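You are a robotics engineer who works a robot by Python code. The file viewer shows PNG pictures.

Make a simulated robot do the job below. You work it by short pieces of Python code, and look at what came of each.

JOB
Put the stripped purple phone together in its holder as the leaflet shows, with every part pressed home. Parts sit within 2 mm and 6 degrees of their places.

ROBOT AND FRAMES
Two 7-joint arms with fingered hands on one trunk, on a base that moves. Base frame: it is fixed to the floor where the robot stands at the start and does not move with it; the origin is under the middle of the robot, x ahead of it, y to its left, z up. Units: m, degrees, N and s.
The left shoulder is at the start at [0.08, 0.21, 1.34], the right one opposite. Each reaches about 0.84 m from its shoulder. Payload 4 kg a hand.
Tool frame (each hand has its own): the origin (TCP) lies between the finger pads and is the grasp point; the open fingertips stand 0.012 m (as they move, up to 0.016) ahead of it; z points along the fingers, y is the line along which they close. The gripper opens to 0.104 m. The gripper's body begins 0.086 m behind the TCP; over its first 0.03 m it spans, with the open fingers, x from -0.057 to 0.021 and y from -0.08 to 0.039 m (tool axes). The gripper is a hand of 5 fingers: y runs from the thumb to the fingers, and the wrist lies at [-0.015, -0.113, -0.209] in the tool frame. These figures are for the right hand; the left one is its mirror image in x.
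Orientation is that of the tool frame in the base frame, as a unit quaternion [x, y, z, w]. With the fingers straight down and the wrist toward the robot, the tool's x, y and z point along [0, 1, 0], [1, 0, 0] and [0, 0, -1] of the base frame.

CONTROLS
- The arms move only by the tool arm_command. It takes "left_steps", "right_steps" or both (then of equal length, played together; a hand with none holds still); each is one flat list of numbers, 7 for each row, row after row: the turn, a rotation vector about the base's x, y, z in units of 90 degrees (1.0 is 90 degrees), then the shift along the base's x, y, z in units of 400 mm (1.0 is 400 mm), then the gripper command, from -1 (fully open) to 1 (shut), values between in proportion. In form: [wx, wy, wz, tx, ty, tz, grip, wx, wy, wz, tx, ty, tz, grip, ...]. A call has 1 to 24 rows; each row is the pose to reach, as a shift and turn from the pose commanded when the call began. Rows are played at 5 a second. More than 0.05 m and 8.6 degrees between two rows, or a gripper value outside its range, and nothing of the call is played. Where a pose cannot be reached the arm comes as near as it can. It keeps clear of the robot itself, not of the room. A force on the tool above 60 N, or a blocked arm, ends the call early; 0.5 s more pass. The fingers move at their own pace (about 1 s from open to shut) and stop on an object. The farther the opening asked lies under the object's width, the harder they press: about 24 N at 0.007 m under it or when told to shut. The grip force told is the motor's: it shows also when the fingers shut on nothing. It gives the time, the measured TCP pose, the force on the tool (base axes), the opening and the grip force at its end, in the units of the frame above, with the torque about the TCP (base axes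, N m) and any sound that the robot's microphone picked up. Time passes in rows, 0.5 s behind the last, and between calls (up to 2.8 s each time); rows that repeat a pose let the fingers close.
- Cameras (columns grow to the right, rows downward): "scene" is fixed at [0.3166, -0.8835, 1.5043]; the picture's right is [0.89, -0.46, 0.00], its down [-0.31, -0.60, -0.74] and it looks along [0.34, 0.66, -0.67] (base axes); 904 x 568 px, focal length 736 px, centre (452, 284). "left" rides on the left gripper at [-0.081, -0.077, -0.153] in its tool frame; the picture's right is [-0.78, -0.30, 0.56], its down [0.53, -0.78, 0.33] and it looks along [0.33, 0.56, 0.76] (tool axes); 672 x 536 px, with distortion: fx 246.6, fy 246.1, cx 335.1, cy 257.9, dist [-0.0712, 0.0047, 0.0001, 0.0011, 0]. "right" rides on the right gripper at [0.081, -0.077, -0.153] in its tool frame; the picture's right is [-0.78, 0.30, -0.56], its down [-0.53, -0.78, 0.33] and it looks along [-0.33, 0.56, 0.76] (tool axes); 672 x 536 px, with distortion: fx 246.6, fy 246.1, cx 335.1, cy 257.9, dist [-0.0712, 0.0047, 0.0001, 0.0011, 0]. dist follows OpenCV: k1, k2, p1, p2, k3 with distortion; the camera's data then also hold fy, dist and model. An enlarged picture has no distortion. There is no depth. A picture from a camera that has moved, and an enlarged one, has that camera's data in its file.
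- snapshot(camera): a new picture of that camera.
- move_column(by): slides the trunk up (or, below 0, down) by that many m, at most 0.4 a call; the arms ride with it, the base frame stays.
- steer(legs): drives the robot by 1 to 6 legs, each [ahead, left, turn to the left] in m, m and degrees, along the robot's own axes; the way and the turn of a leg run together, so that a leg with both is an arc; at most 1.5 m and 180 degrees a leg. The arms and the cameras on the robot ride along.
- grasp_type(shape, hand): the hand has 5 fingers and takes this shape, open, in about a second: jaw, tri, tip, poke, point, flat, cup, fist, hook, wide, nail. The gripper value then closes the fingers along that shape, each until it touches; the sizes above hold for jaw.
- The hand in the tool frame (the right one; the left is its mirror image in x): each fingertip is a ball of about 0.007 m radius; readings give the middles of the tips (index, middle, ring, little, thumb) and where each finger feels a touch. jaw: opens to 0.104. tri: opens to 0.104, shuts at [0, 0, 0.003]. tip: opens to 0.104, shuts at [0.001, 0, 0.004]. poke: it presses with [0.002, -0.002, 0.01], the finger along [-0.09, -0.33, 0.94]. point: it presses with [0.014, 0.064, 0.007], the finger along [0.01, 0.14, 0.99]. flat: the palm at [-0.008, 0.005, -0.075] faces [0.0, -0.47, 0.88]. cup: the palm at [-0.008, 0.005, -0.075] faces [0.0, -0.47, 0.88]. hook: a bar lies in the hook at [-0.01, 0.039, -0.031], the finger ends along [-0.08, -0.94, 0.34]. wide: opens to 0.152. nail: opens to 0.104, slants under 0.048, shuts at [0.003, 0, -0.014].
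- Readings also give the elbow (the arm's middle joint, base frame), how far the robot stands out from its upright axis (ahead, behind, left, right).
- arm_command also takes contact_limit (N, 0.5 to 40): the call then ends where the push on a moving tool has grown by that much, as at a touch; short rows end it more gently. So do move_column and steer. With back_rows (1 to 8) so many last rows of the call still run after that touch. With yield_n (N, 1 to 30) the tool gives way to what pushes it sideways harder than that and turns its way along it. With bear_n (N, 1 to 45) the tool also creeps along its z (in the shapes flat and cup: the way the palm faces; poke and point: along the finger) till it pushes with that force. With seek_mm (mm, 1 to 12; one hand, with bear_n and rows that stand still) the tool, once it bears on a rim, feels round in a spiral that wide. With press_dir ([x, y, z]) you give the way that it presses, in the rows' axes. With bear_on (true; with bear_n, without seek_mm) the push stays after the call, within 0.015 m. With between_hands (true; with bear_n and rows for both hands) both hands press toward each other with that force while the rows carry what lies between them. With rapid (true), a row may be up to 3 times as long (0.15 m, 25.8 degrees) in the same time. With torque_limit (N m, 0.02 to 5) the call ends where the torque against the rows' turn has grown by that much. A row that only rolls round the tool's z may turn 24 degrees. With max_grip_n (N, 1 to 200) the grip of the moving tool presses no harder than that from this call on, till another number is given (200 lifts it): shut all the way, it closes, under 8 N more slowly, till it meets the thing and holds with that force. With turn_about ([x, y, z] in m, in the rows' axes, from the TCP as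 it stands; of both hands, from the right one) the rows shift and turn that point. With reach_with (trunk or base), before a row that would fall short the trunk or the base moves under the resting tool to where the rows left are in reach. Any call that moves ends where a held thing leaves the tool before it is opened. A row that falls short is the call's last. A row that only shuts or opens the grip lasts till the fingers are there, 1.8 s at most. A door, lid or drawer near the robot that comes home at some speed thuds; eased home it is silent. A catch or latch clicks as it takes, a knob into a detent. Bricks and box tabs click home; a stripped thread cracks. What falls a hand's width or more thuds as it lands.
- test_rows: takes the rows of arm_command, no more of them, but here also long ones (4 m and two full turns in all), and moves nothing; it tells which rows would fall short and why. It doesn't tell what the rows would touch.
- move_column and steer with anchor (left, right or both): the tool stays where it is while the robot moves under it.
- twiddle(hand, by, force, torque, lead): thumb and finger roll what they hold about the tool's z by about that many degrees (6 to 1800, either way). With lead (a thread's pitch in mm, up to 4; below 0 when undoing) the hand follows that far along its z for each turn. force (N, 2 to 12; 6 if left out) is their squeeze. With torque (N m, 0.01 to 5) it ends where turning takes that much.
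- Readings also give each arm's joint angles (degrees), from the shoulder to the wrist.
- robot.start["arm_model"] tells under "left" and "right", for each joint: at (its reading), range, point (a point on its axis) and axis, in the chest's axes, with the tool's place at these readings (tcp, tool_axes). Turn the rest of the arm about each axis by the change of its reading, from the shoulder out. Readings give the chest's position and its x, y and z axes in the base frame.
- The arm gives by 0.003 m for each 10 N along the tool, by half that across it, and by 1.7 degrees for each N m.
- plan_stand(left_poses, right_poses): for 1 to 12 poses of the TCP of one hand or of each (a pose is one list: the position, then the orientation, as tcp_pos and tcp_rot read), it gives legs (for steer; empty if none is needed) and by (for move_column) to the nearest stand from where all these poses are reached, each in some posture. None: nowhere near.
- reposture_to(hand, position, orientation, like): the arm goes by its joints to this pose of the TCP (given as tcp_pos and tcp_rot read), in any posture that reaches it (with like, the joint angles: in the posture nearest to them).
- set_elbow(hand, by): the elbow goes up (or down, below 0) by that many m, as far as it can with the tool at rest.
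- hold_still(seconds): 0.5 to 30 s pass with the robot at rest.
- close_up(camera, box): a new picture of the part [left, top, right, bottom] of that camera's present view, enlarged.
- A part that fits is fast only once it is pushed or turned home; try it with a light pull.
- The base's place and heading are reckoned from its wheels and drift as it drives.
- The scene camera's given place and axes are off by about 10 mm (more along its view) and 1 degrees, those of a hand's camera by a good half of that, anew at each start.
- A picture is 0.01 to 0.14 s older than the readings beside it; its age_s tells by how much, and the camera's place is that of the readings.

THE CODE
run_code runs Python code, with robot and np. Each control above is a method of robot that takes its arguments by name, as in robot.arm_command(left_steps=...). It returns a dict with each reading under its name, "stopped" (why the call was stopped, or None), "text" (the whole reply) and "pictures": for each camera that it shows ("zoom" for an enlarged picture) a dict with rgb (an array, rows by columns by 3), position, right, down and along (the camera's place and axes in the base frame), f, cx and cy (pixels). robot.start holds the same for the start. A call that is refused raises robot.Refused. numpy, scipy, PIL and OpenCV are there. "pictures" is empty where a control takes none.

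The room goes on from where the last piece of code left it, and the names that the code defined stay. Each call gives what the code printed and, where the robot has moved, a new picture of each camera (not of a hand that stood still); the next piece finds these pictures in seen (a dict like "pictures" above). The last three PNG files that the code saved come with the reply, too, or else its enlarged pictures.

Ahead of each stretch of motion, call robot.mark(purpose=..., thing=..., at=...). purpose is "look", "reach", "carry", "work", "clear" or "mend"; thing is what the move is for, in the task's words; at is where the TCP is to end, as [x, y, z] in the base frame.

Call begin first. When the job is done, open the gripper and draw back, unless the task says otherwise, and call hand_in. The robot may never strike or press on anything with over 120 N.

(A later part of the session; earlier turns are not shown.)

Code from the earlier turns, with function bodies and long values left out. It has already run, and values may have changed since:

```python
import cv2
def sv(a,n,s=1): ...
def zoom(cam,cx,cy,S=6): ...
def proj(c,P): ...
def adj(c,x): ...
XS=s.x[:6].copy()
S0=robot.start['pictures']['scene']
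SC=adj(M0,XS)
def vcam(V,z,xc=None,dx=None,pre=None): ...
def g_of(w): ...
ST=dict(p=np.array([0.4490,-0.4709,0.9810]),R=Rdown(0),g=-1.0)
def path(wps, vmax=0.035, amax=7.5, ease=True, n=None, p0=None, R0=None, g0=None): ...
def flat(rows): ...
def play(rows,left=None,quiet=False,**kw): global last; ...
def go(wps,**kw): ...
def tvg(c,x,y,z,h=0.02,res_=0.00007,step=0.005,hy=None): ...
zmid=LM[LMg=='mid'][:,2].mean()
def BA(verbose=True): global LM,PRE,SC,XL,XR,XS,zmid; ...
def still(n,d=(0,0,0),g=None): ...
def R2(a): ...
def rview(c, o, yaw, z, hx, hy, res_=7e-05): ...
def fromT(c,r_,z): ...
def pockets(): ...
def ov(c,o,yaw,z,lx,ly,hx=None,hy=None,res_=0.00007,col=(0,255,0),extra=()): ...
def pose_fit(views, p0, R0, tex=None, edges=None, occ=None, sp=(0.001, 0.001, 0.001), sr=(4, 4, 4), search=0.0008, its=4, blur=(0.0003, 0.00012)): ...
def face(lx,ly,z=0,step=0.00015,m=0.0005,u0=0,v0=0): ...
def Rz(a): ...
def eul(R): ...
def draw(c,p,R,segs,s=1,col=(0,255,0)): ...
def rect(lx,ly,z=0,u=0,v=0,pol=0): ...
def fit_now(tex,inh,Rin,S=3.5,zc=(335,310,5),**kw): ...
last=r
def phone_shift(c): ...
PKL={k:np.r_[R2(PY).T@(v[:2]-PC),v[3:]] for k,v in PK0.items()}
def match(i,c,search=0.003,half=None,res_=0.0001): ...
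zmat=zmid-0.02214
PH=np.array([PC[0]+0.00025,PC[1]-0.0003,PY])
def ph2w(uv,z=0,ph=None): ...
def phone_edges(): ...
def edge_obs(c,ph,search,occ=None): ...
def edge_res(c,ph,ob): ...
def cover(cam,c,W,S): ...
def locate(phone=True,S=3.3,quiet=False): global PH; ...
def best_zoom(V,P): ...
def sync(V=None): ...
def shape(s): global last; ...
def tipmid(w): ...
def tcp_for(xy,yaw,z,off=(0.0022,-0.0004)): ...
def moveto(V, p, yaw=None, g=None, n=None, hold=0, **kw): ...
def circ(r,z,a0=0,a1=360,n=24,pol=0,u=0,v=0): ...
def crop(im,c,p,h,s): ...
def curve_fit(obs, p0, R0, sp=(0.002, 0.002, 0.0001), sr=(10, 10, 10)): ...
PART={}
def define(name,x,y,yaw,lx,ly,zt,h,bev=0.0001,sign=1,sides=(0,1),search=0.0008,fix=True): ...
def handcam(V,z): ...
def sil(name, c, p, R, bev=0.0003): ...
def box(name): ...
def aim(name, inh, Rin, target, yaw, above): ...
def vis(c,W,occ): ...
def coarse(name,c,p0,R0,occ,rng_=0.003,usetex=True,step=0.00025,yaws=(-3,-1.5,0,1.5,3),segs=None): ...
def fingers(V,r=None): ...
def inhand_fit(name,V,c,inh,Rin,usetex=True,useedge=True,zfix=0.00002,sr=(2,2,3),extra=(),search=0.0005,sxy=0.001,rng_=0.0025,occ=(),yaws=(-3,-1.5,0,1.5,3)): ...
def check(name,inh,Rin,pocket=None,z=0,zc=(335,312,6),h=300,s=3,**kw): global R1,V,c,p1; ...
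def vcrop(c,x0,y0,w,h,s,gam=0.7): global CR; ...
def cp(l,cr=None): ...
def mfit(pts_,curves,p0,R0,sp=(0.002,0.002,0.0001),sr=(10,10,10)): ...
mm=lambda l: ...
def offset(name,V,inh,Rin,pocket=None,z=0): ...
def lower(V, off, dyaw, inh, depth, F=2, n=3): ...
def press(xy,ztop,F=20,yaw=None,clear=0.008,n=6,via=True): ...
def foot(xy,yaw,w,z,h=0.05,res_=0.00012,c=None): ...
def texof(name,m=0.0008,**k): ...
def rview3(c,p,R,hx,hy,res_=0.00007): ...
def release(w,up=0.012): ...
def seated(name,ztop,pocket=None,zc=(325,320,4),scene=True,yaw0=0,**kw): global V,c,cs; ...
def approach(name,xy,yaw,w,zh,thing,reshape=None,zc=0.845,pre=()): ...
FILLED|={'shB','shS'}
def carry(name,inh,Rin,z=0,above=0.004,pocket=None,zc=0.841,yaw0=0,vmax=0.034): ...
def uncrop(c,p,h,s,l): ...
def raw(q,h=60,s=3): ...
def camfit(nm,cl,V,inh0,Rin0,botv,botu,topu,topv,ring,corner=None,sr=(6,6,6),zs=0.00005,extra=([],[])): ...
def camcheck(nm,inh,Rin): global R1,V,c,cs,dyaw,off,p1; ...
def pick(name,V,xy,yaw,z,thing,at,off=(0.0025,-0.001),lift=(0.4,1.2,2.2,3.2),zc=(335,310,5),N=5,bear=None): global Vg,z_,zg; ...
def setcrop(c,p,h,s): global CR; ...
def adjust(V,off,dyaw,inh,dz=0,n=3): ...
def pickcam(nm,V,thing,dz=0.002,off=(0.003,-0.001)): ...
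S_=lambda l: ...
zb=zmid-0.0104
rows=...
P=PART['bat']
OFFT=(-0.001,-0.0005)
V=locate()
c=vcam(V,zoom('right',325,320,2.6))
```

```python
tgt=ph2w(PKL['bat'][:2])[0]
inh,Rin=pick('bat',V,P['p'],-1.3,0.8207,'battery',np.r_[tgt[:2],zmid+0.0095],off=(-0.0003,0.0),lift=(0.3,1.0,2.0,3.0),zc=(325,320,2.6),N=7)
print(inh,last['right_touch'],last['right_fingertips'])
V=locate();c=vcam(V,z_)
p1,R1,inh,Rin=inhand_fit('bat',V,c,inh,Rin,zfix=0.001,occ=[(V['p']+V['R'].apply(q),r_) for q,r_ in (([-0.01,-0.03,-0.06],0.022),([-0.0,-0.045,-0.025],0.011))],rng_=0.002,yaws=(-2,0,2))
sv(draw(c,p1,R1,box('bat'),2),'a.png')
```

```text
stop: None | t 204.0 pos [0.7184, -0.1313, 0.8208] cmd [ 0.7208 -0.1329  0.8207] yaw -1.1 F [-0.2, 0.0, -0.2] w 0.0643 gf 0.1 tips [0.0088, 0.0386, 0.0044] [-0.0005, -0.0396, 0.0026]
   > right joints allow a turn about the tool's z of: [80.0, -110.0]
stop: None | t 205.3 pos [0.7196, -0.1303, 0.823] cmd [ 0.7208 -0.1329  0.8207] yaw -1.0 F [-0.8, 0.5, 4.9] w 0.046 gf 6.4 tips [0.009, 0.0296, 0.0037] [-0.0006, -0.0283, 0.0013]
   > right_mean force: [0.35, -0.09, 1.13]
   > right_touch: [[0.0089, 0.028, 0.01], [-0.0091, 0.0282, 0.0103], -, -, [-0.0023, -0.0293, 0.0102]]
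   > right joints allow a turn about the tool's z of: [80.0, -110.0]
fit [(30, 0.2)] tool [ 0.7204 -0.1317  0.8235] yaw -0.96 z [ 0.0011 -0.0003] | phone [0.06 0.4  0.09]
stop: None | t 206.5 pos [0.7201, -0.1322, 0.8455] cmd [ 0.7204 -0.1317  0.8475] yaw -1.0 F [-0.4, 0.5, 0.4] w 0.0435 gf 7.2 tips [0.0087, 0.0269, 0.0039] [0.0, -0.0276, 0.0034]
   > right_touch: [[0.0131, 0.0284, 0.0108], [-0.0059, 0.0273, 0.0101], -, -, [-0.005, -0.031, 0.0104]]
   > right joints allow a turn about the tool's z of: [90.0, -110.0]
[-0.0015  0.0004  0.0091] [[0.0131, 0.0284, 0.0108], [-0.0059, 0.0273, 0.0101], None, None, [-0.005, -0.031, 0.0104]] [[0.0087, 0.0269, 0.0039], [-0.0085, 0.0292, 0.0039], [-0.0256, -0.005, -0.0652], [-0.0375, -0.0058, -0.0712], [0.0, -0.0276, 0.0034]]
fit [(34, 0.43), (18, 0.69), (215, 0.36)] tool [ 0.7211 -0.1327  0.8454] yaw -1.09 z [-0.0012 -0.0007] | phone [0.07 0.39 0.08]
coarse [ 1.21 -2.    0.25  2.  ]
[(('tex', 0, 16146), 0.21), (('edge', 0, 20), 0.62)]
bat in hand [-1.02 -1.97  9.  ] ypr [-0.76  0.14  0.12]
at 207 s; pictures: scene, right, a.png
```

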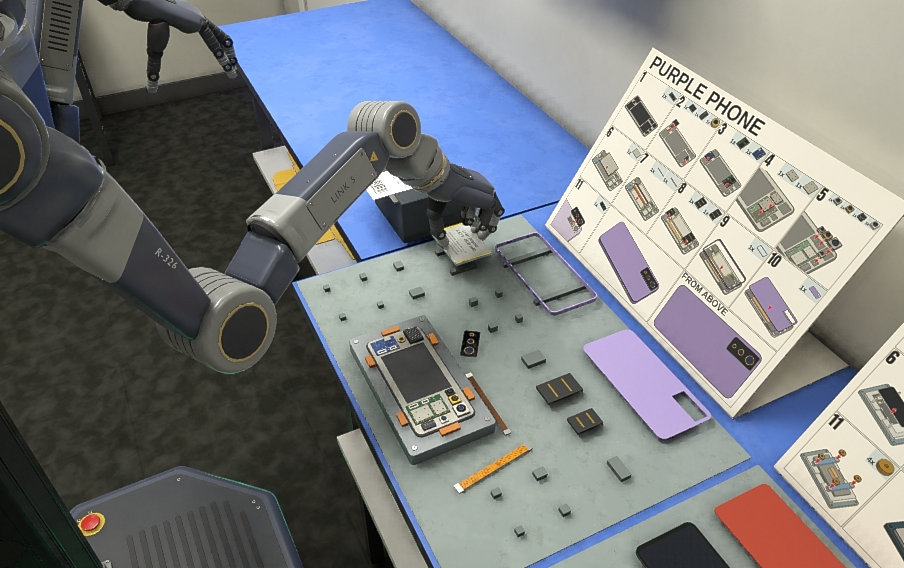

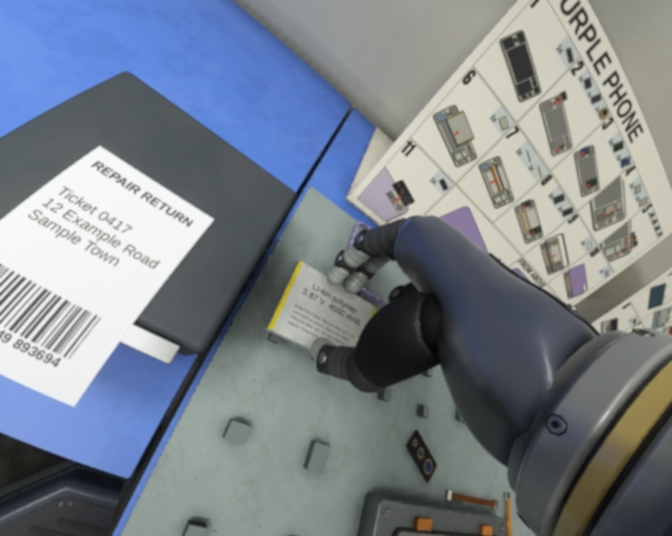

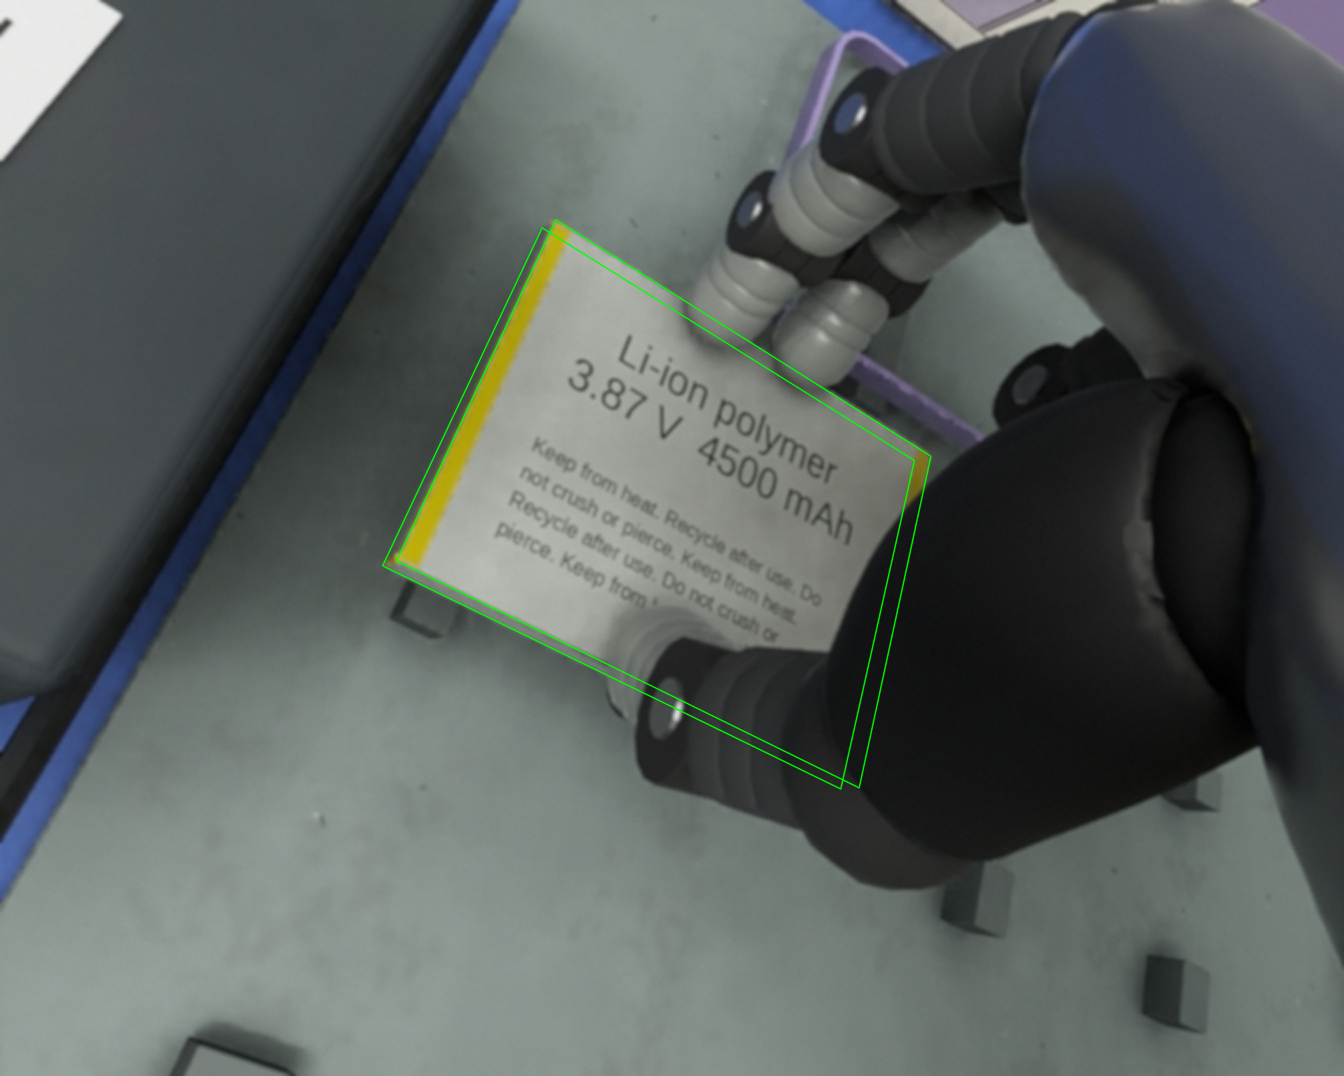

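```python
sync(V)
OCC=lambda V:[(V['p']+V['R'].apply(q),r_) for q,r_ in (([-0.01,-0.03,-0.06],0.022),([-0.0,-0.045,-0.025],0.011))]
def fingers(V,r=None):
    r=r or last;ft=np.array(r['right_fingertips']);o=[];nail=r['right_shape']=='nail'
    for s_ in np.linspace(0,1,4):
        o+=[(ft[0]+s_*np.array([0,0.0145,-0.006] if nail else [0,0.01,-0.014]),0.0082),(ft[4]+s_*np.array([0,-0.023,-0.008] if nail else [0,-0.012,-0.022]),0.0092)]
        if r['right_shape'] in('tri','jaw'): o+=[(ft[1]+s_*np.array([0,0.01,-0.014]),0.0082)]
    return [(V['p']+V['R'].apply(q),rad) for q,rad in o]
carry('bat',inh,Rin,above=0.003,zc=0.849,vmax=0.022)
inh,Rin,off,dyaw=check('bat',inh,Rin,zc=(325,320,2.6),h=500,s=2,zfix=0.001,occ=OCC(locate(quiet=True)),rng_=0.001,yaws=(-1,0,1))
```

```text
[ 0.5584 -0.3202  0.8415] -1.5302688448911304
stop: None | t 210.6 pos [0.5585, -0.3164, 0.8433] cmd [ 0.5584 -0.3202  0.8415] yaw -1.5 F [0.2, 0.0, -0.5] w 0.0434 gf 6.7 tips [0.0087, 0.0269, 0.0039] [0.0, -0.0276, 0.0034]
   > right_touch: [[0.0125, 0.0287, 0.0105], [-0.0061, 0.0276, 0.0114], -, -, [-0.0054, -0.0297, 0.011]]
   > right joints allow a turn about the tool's z of: [90.0, -220.0]
fit [(54, 0.67), (115, 0.39), (122, 0.58)] tool [ 0.5585 -0.3191  0.8427] yaw -1.41 z [-0.0012  0.0025] | phone [0.07 0.34 0.09]
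coarse [1.52 0.   0.   0.  ]
[(('tex', 0, 15833), 0.19), (('edge', 0, 23), 1.34)]
bat in hand [-1.14 -1.85  9.32] ypr [-0.95  0.05  0.17]
off mm [0.18 1.03 3.88] yaw off 0.24
at 211 s; pictures: scene, right, a.png
```

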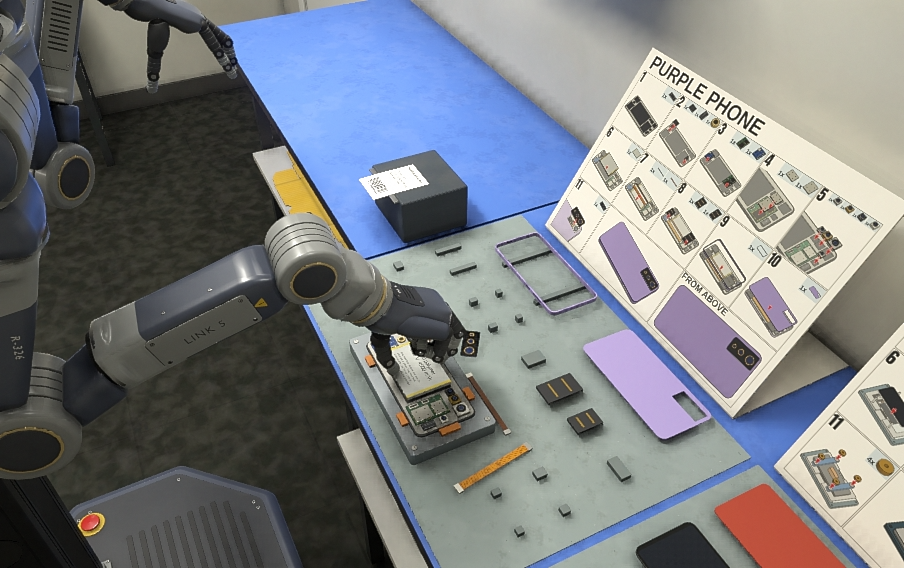

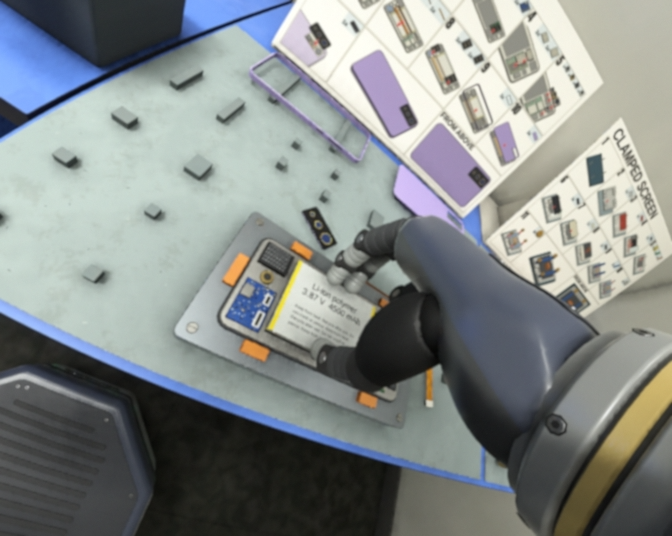

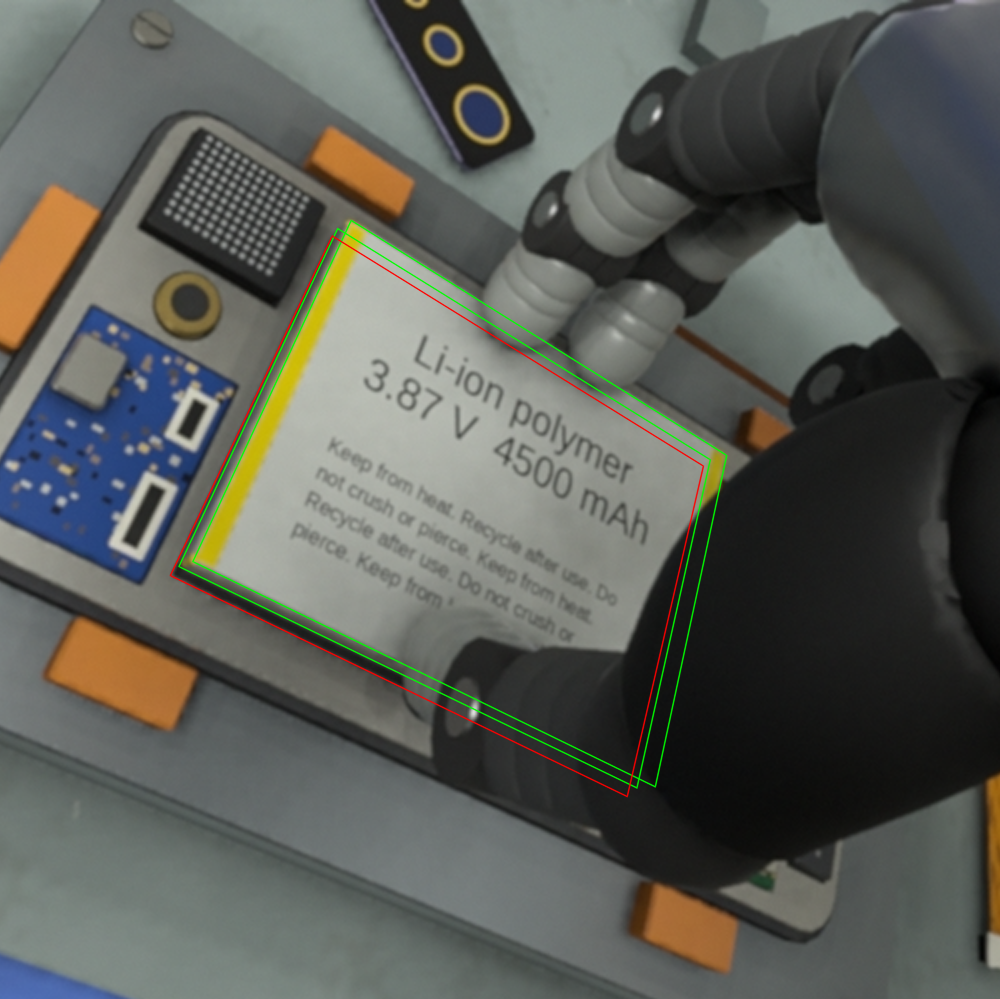

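```python
FILLED.add('bat')
V=locate();c=vcam(V,zoom('right',325,320,2.6))
cs=adj(zoom('scene',*proj(adj(S0,XS),tgt)[0],6),XS)
p1,R1,inh,Rin=inhand_fit('bat',V,c,inh,Rin,zfix=0.001,occ=OCC(V),rng_=0,extra=[cs],useedge=False)
p1,R1,off,dyaw=offset('bat',V,inh,Rin)
im=draw(cs,p1,R1,box('bat'),2);im=draw(cs,tgt,Rz(PH[2]),rect(*PKL['bat'][2:]),im,(255,0,0));sv(crop(im,cs,p1,500,2),'a.png')
```

```text
fit [(54, 1.12), (105, 0.35), (94, 0.58)] tool [ 0.5586 -0.3194  0.8425] yaw -1.36 z [-0.0015  0.0043] | phone [0.06 0.13 0.11]
[(('tex', 0, 15817), 0.19), (('tex', 1, 14554), 0.18)]
bat in hand [-1.1  -1.88  9.27] ypr [-0.98  0.11 -0.03]
off mm [0.2  1.03 3.81] yaw off 0.19 tilt [ 0.11 -0.03]
at 211 s; pictures: a.png
```

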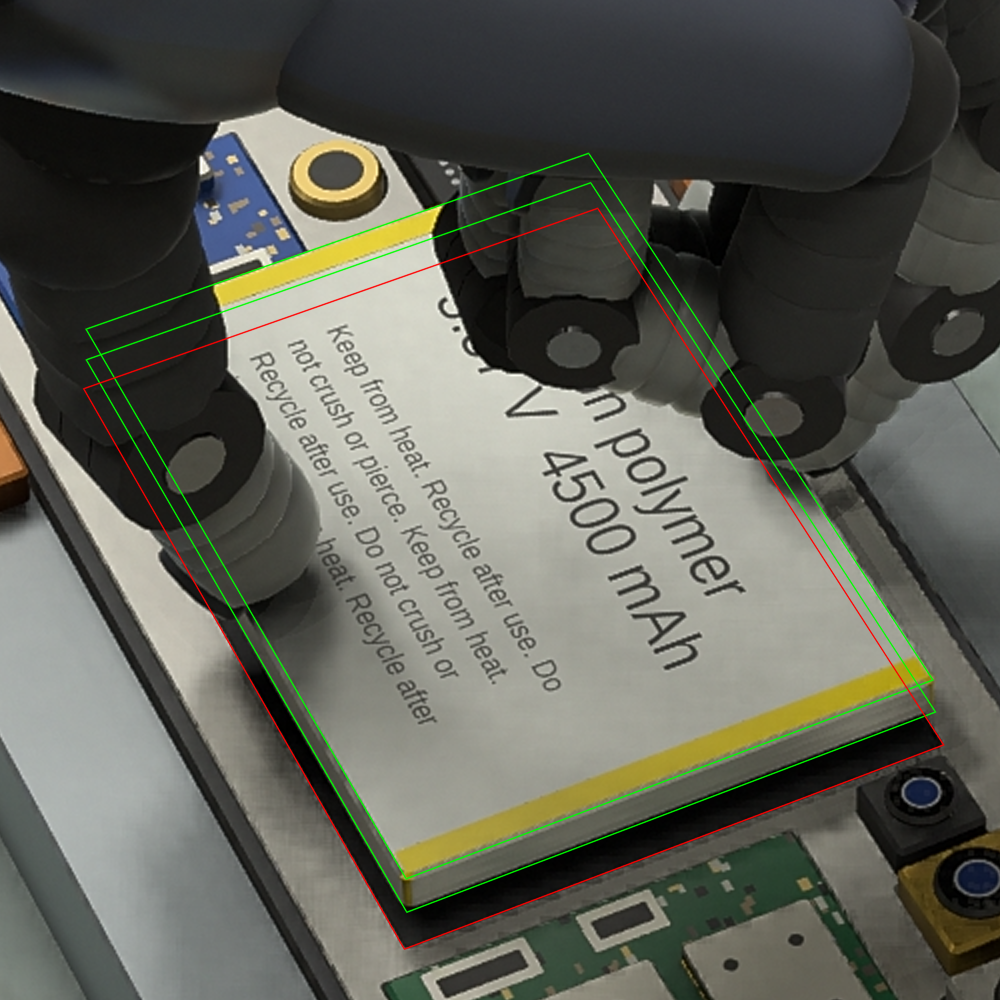

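```python
r=lower(V,off,dyaw,inh,0.0052,F=5,n=4)
V=locate();c=vcam(V,zoom('right',325,320,2.6))
cs=adj(zoom('scene',*proj(adj(S0,XS),tgt)[0],6),XS)
p1,R1,inh,Rin=inhand_fit('bat',V,c,inh,Rin,zfix=0.001,occ=OCC(V),rng_=0.001,extra=[cs],useedge=False,yaws=(0,))
p1,R1,off,dyaw=offset('bat',V,inh,Rin)
im=draw(cs,tgt,Rz(PH[2]),rect(*PKL['bat'][2:]),2,(255,0,0));sv(crop(im,cs,p1,500,2),'a.png')
```

```text
stop: None | t 211.8 pos [0.5593, -0.3179, 0.8374] cmd [ 0.5584 -0.3204  0.8374] yaw -1.5 F [-0.1, 0.0, 4.8] w 0.0431 gf 6.8 tips [0.0087, 0.0269, 0.0039] [0.0, -0.0276, 0.0034]
   > right_mean force: [-0.22, -0.08, 5.82]
   > right_touch: [[0.0115, 0.027, 0.0111], [-0.0063, 0.0283, 0.0106], -, -, [-0.0043, -0.0302, 0.0111]]
   > right joints allow a turn about the tool's z of: [90.0, -220.0]
fit [(56, 1.26), (102, 0.34), (88, 0.49)] tool [ 0.5593 -0.3201  0.8371] yaw -1.42 z [0.0018 0.0038] | phone [0.39 0.16 0.03]
coarse [1.43 0.   0.   0.  ]
[(('tex', 0, 15759), 0.19), (('tex', 1, 14464), 0.18)]
bat in hand [-1.16 -2.24  8.98] ypr [-1.1   0.09  0.2 ]
off mm [ 0.22  0.22 -1.38] yaw off 0.15 tilt [0.09 0.2 ]
at 212 s; pictures: scene, right, a.png
```

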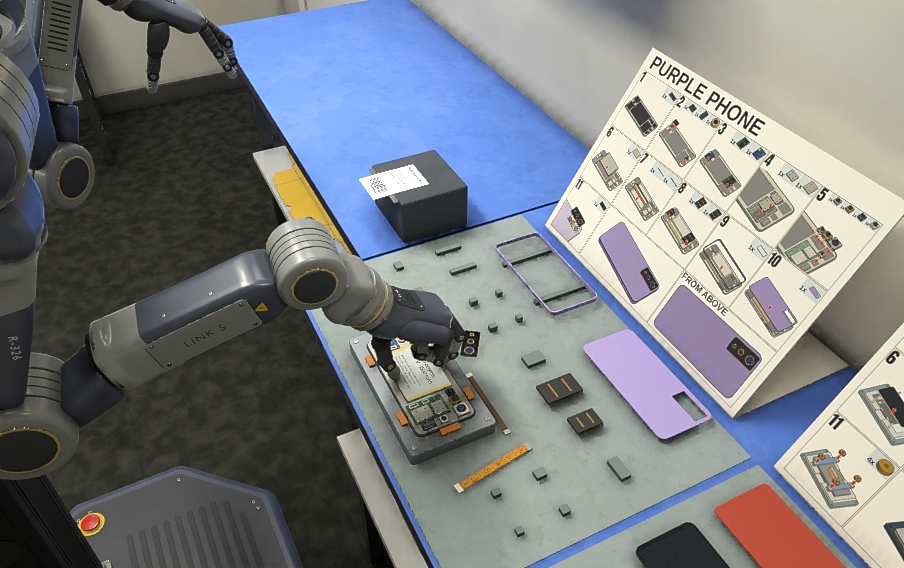

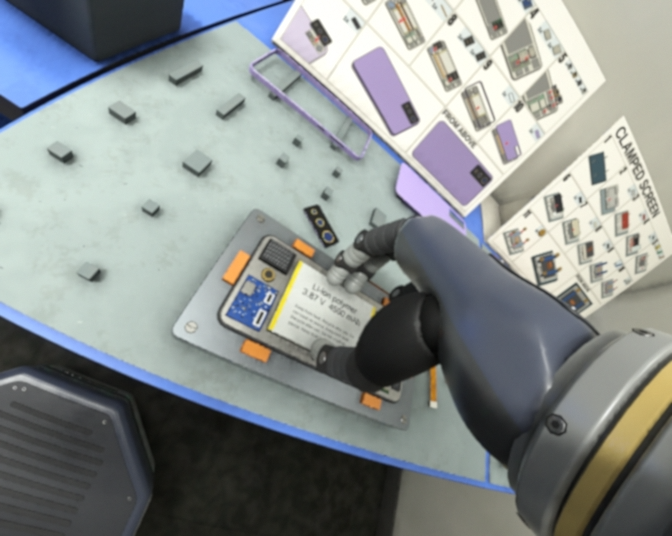

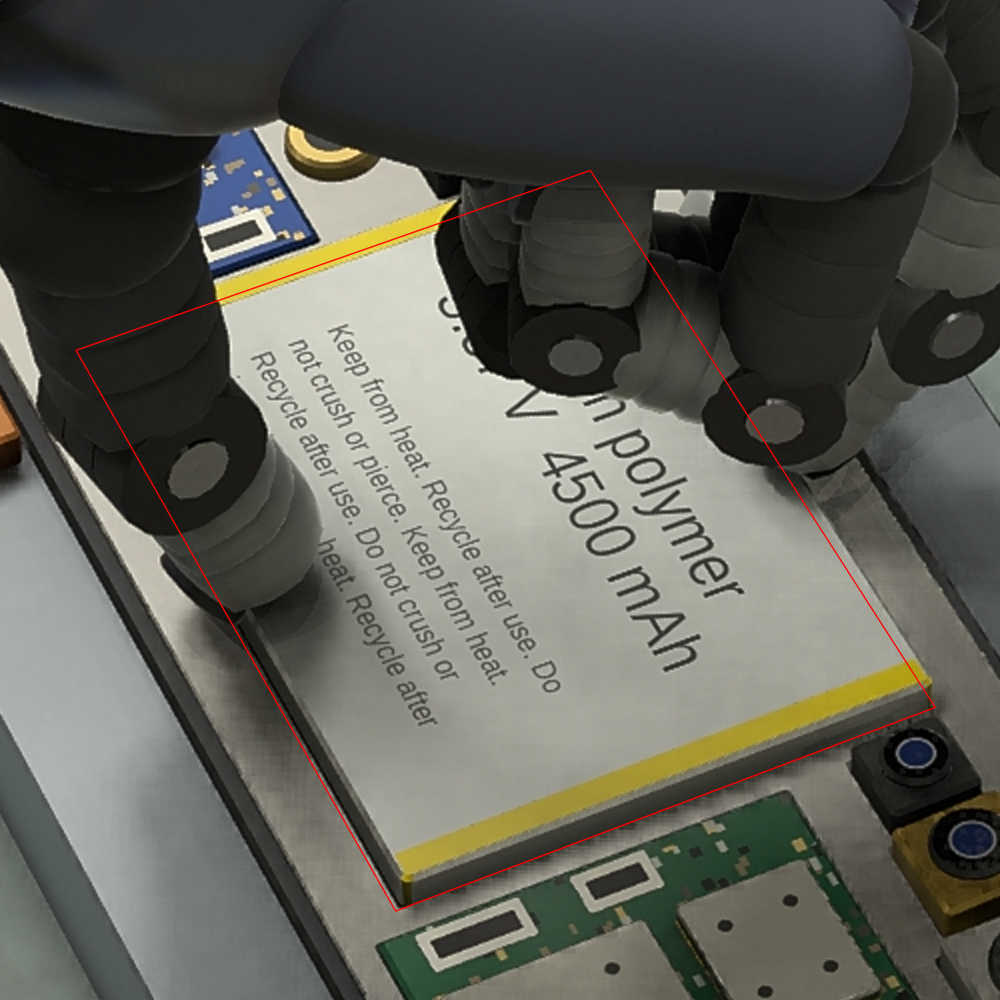

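```python
robot.mark(purpose='work',thing='battery',at=list(V['p']))
sync(V)
r=play(still(5,(0,0,-0.002)),bear_n=18,press_dir=[0,0,-1])
V=locate();c=vcam(V,zoom('right',325,320,2.6))
cs=adj(zoom('scene',*proj(adj(S0,XS),tgt)[0],6),XS)
p1,R1,inh,Rin=inhand_fit('bat',V,c,inh,Rin,zfix=0.001,occ=OCC(V),rng_=0.001,extra=[cs],useedge=False,yaws=(0,))
p1,R1,off,dyaw=offset('bat',V,inh,Rin)
sv(tvg(SC,0.621,-0.39,zmat+0.001,h=0.03,res_=0.0001,step=0.005,hy=0.065),'a.png')
sv(tvg(SC,0.585,-0.474,zmat+0.001,h=0.062,res_=0.00011,step=0.01,hy=0.04),'b.png')
```

```text
stop: None | t 213.0 pos [0.5591, -0.3187, 0.8367] cmd [ 0.5593 -0.3201  0.8367] yaw -1.6 F [-1.9, 0.0, 16.8] w 0.0438 gf 7.5 tips [0.0087, 0.0269, 0.0039] [-0.0002, -0.029, 0.0028]
   > right_mean force: [-2.12, -0.12, 16.71]
   > right_touch: [[0.0098, 0.0273, 0.0095], [-0.0062, 0.0281, 0.0098], -, -, [-0.0017, -0.0298, 0.01]]
   > right joints allow a turn about the tool's z of: [90.0, -220.0]
fit [(56, 1.21), (101, 0.4), (87, 0.62)] tool [ 0.5599 -0.32    0.8366] yaw -1.48 z [0.0075 0.003 ] | phone [0.4  0.14 0.03]
coarse [ 1.44 -0.25 -0.25  0.  ]
[(('tex', 0, 15850), 0.2), (('tex', 1, 14558), 0.19)]
bat in hand [-1.24 -2.88  8.48] ypr [-1.14  0.07  0.21]
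off mm [ 0.26  0.24 -1.4 ] yaw off 0.11 tilt [0.07 0.21]
at 213 s; pictures: scene, a.png, b.png
```

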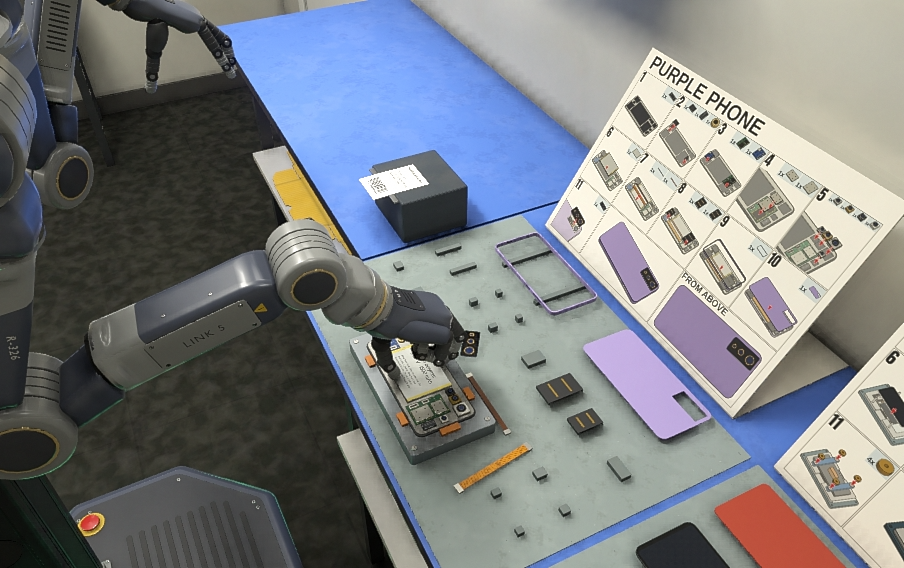

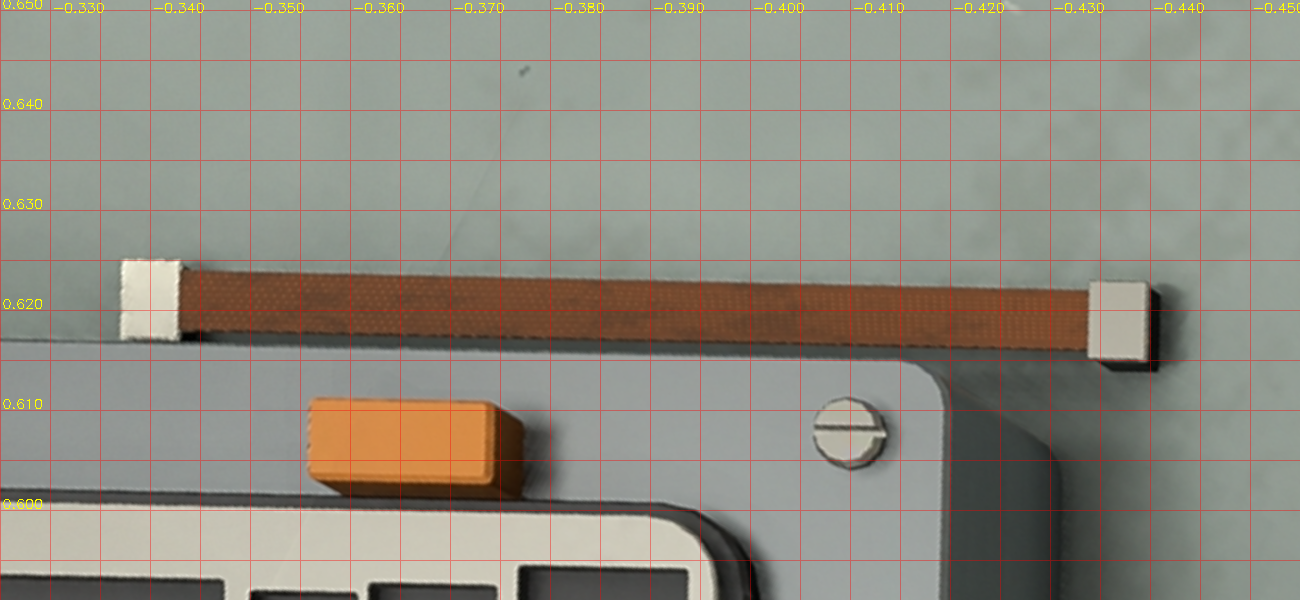

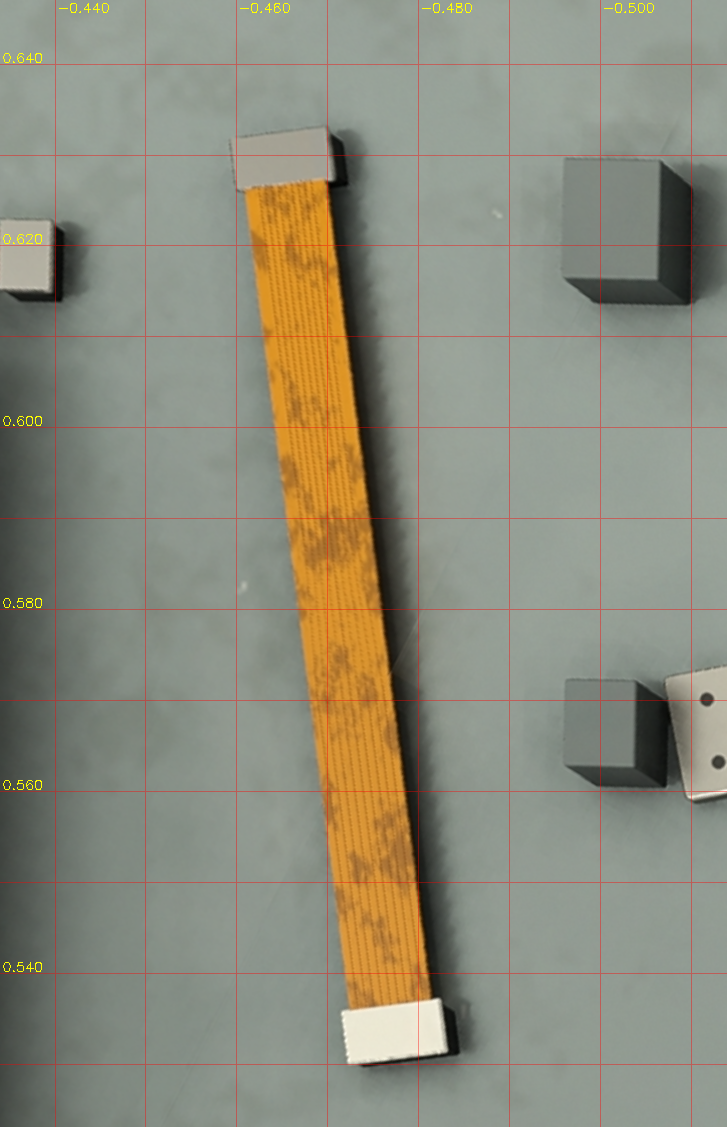

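```python
robot.mark(purpose='clear',thing='battery',at=list(V['p']+[0,0,0.022]))
g=g_of(0.053)
play([[0,0,0,0,0,0.0035,1],[0,0,0,0,0,0.0062,1],[0,0,0,0,0,0.007,g],[0,0,0,0,0,0.0085,g],[0,0,0,0,0,0.015,g],[0,0,0,0,0,0.024,g],[0,0,0,0,0,0.030,g]])
sync();V=locate();sync(V)
c=vcam(V,zoom('right',325,320,2.6));cs=adj(zoom('scene',*proj(adj(S0,XS),tgt)[0],5),XS)
tg=tgt+[0,0,0.0033];p1,R1,_,_=inhand_fit('bat',V,c,V['R'].inv().apply(tg-V['p']),V['R'].inv()*Rz(PH[2]),zfix=0.001,occ=OCC(V),rng_=0.001,extra=[cs],useedge=False,yaws=(0,))
print('battery top off',(p1-tg)*1000)
cf=adj(zoom('scene',*proj(adj(S0,XS),[0.618,-0.435,zmat])[0],6),XS)
sv(np.hstack([tvg(SC,0.612,-0.435,zmat,h=0.03,res_=0.00007,hy=0.02),tvg(SC,0.612,-0.435,zmid-0.004,h=0.03,res_=0.00007,hy=0.02)]),'a.png')
sv(cv2.resize(cf['rgb'],None,fx=1.6,fy=1.6,interpolation=cv2.INTER_CUBIC),'b.png')
```

```text
stop: None | t 215.5 pos [0.5585, -0.3193, 0.8571] cmd [ 0.5593 -0.3201  0.8667] yaw -1.5 F [-0.3, 0.4, 0.2] w 0.0536 gf 0.0 tips [0.0099, 0.0338, 0.0033] [-0.0005, -0.0347, 0.0034]
   > right joints allow a turn about the tool's z of: [80.0, -220.0]
fit [(62, 0.93), (133, 0.4), (106, 0.57)] tool [ 0.559  -0.3211  0.8566] yaw -1.40 z [-0.0017  0.0031] | phone [0.33 0.2  0.03]
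coarse [1.68 0.   0.   0.  ]
[(('tex', 0, 17406), 0.16), (('tex', 1, 17714), 0.13)]
bat in hand [-0.28 -2.54 28.47] ypr [-1.22  0.12  0.06]
battery top off [-0.0457 -0.0718  0.0952]
at 215 s; pictures: scene, right, a.png, b.png
```

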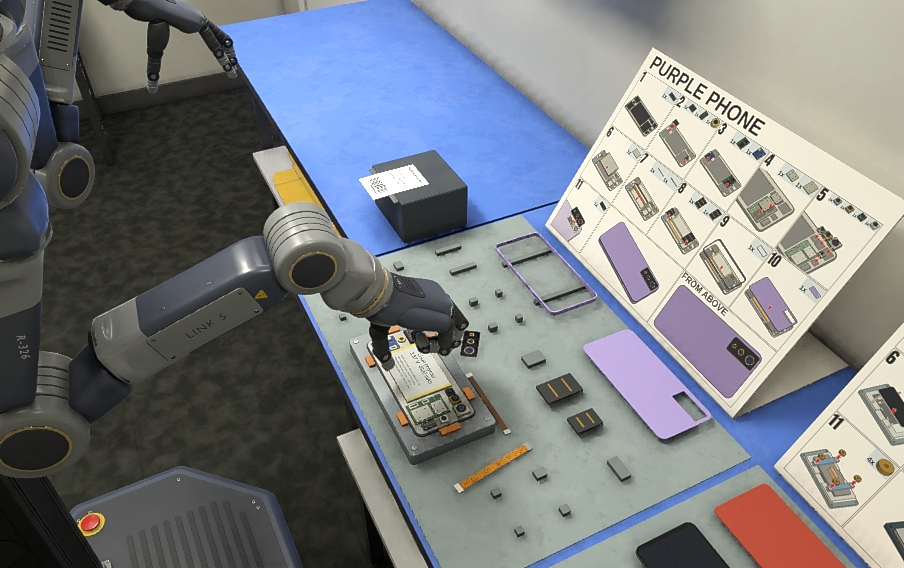

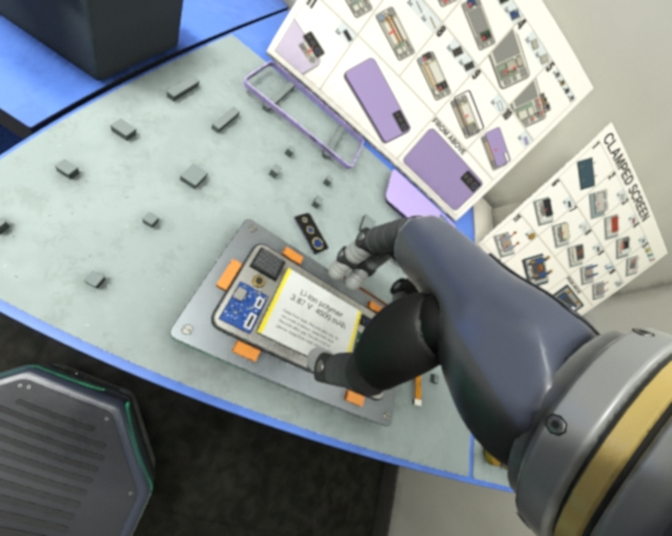

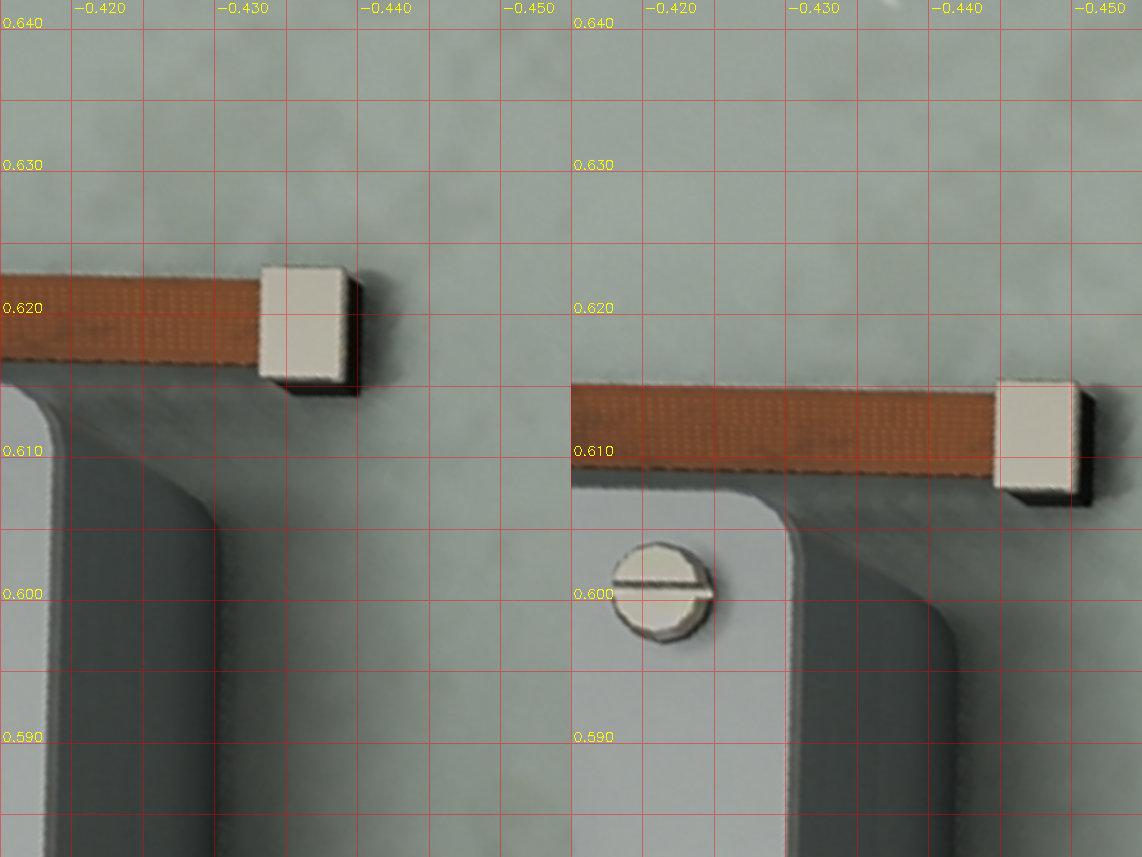

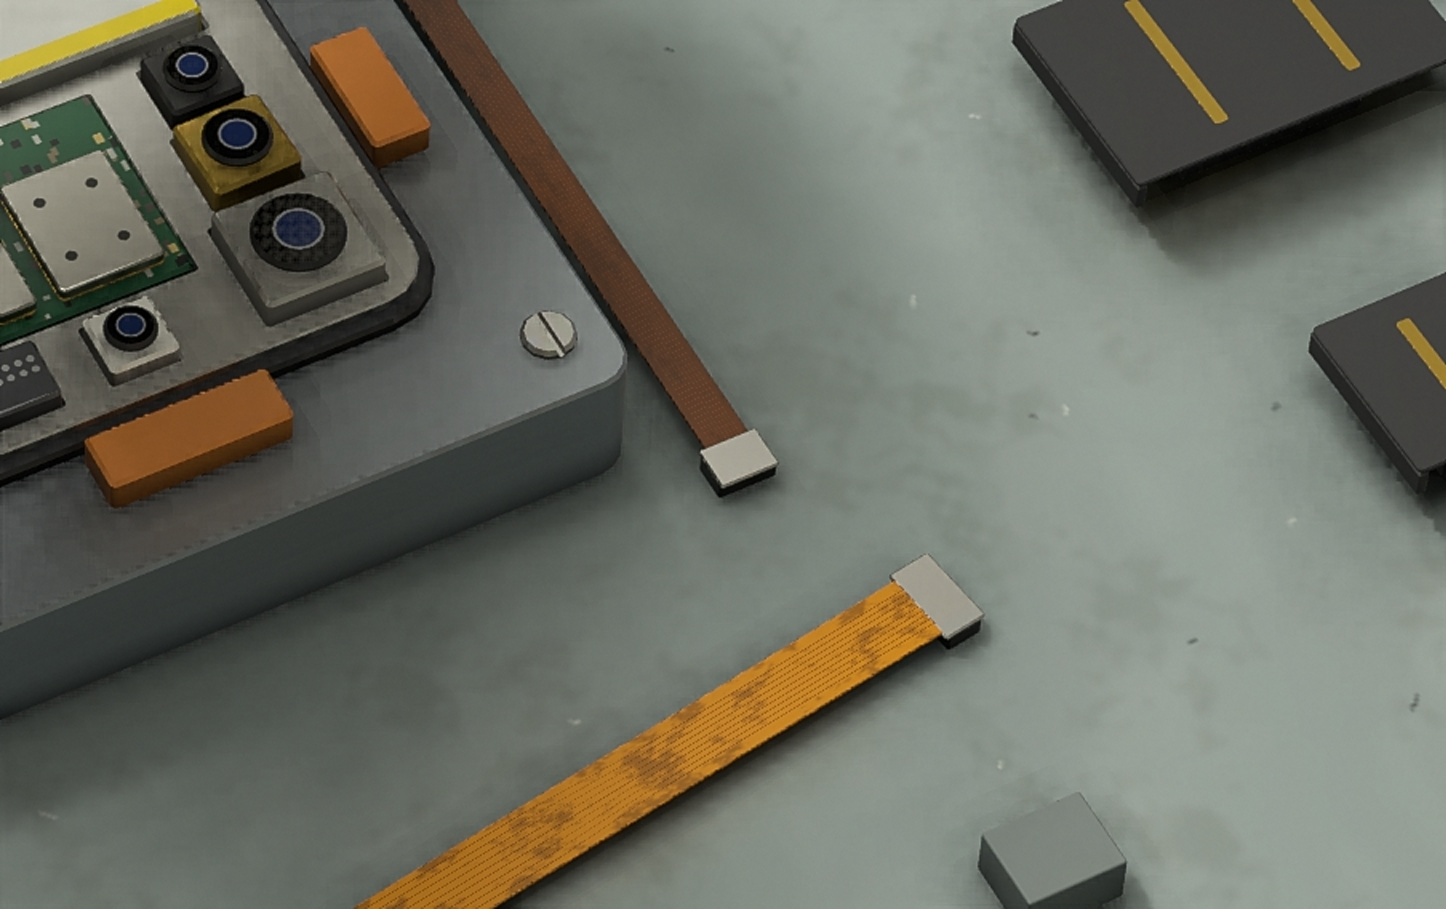

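```python
zf=zmat+0.0025
A=define('b1',0.6182,-0.4380,-1.3,0.008,0.006,zf,0.0025,sign=-1)
B=define('b2',0.6204,-0.3412,-1.3,0.008,0.006,zf,0.0025,sign=-1)
C=define('o1',0.6290,-0.4659,-83.5,0.011,0.006,zf,0.0025,sign=-1)
D=define('o2',0.5330,-0.4783,-83.5,0.011,0.006,zf,0.0025,sign=-1)
for a,b in((A,B),(C,D)):
    d=b['p']-a['p'];print(np.linalg.norm(d),np.degrees(np.arctan2(d[1],d[0]))-90)
sv(np.hstack([ov(SC,q['p'],q['yaw'],zf,q['lx'],q['ly'],hx=0.009,hy=0.007,res_=0.00004) for q in (A,B,C,D)]),'a.png')
zs=zmid+0.0007
cs=adj(zoom('scene',*proj(adj(S0,XS),ph2w([-0.016,-0.045]))[0],6),XS);c2=vcam(V,zoom('right',250,310,6))
def phview(c,u,v,z,hx=0.02,hy=0.014,res_=0.00005):
    im=np.ascontiguousarray(rview(c,ph2w([u,v],z-zmid)[0],PH[2],z,hx,hy,res_))
    for a in np.arange(np.ceil((u-hx)/0.005),(u+hx)/0.005)*0.005:
        r_=int((u+hx-a)/res_);cv2.line(im,(0,r_),(im.shape[1],r_),(255,0,0),1);cv2.putText(im,'%.0f'%(a*1000),(2,r_-3),0,0.45,(255,255,0),1)
    for b in np.arange(np.ceil((v-hy)/0.005),(v+hy)/0.005)*0.005:
        k=int((v+hy-b)/res_);cv2.line(im,(k,0),(k,im.shape[0]),(255,0,0),1);cv2.putText(im,'%.0f'%(b*1000),(k+2,14),0,0.45,(255,255,0),1)
    return im
cs2=adj(zoom('scene',*proj(adj(S0,XS),ph2w([-0.016,0.06]))[0],6),XS)
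sv(np.hstack([phview(c2,-0.016,0.062,zs),phview(cs2,-0.016,0.062,zs),phview(cs,-0.016,-0.043,zs)]),'b.png')
```

```text
b1 [ 618.2  -437.66   -1.35    7.8     5.8 ] 0.007
b2 [ 620.46 -341.12   -1.04    7.8     5.8 ] 0.025
o1 [ 628.77 -465.95  -82.11   10.8     5.8 ] 0.023
o2 [ 533.16 -478.3   -82.69   10.8     5.8 ] 0.009
0.09656129171760357 -1.3404667851676635
0.0964036769841354 -262.63480436758937
at 215 s; pictures: a.png, b.png
```

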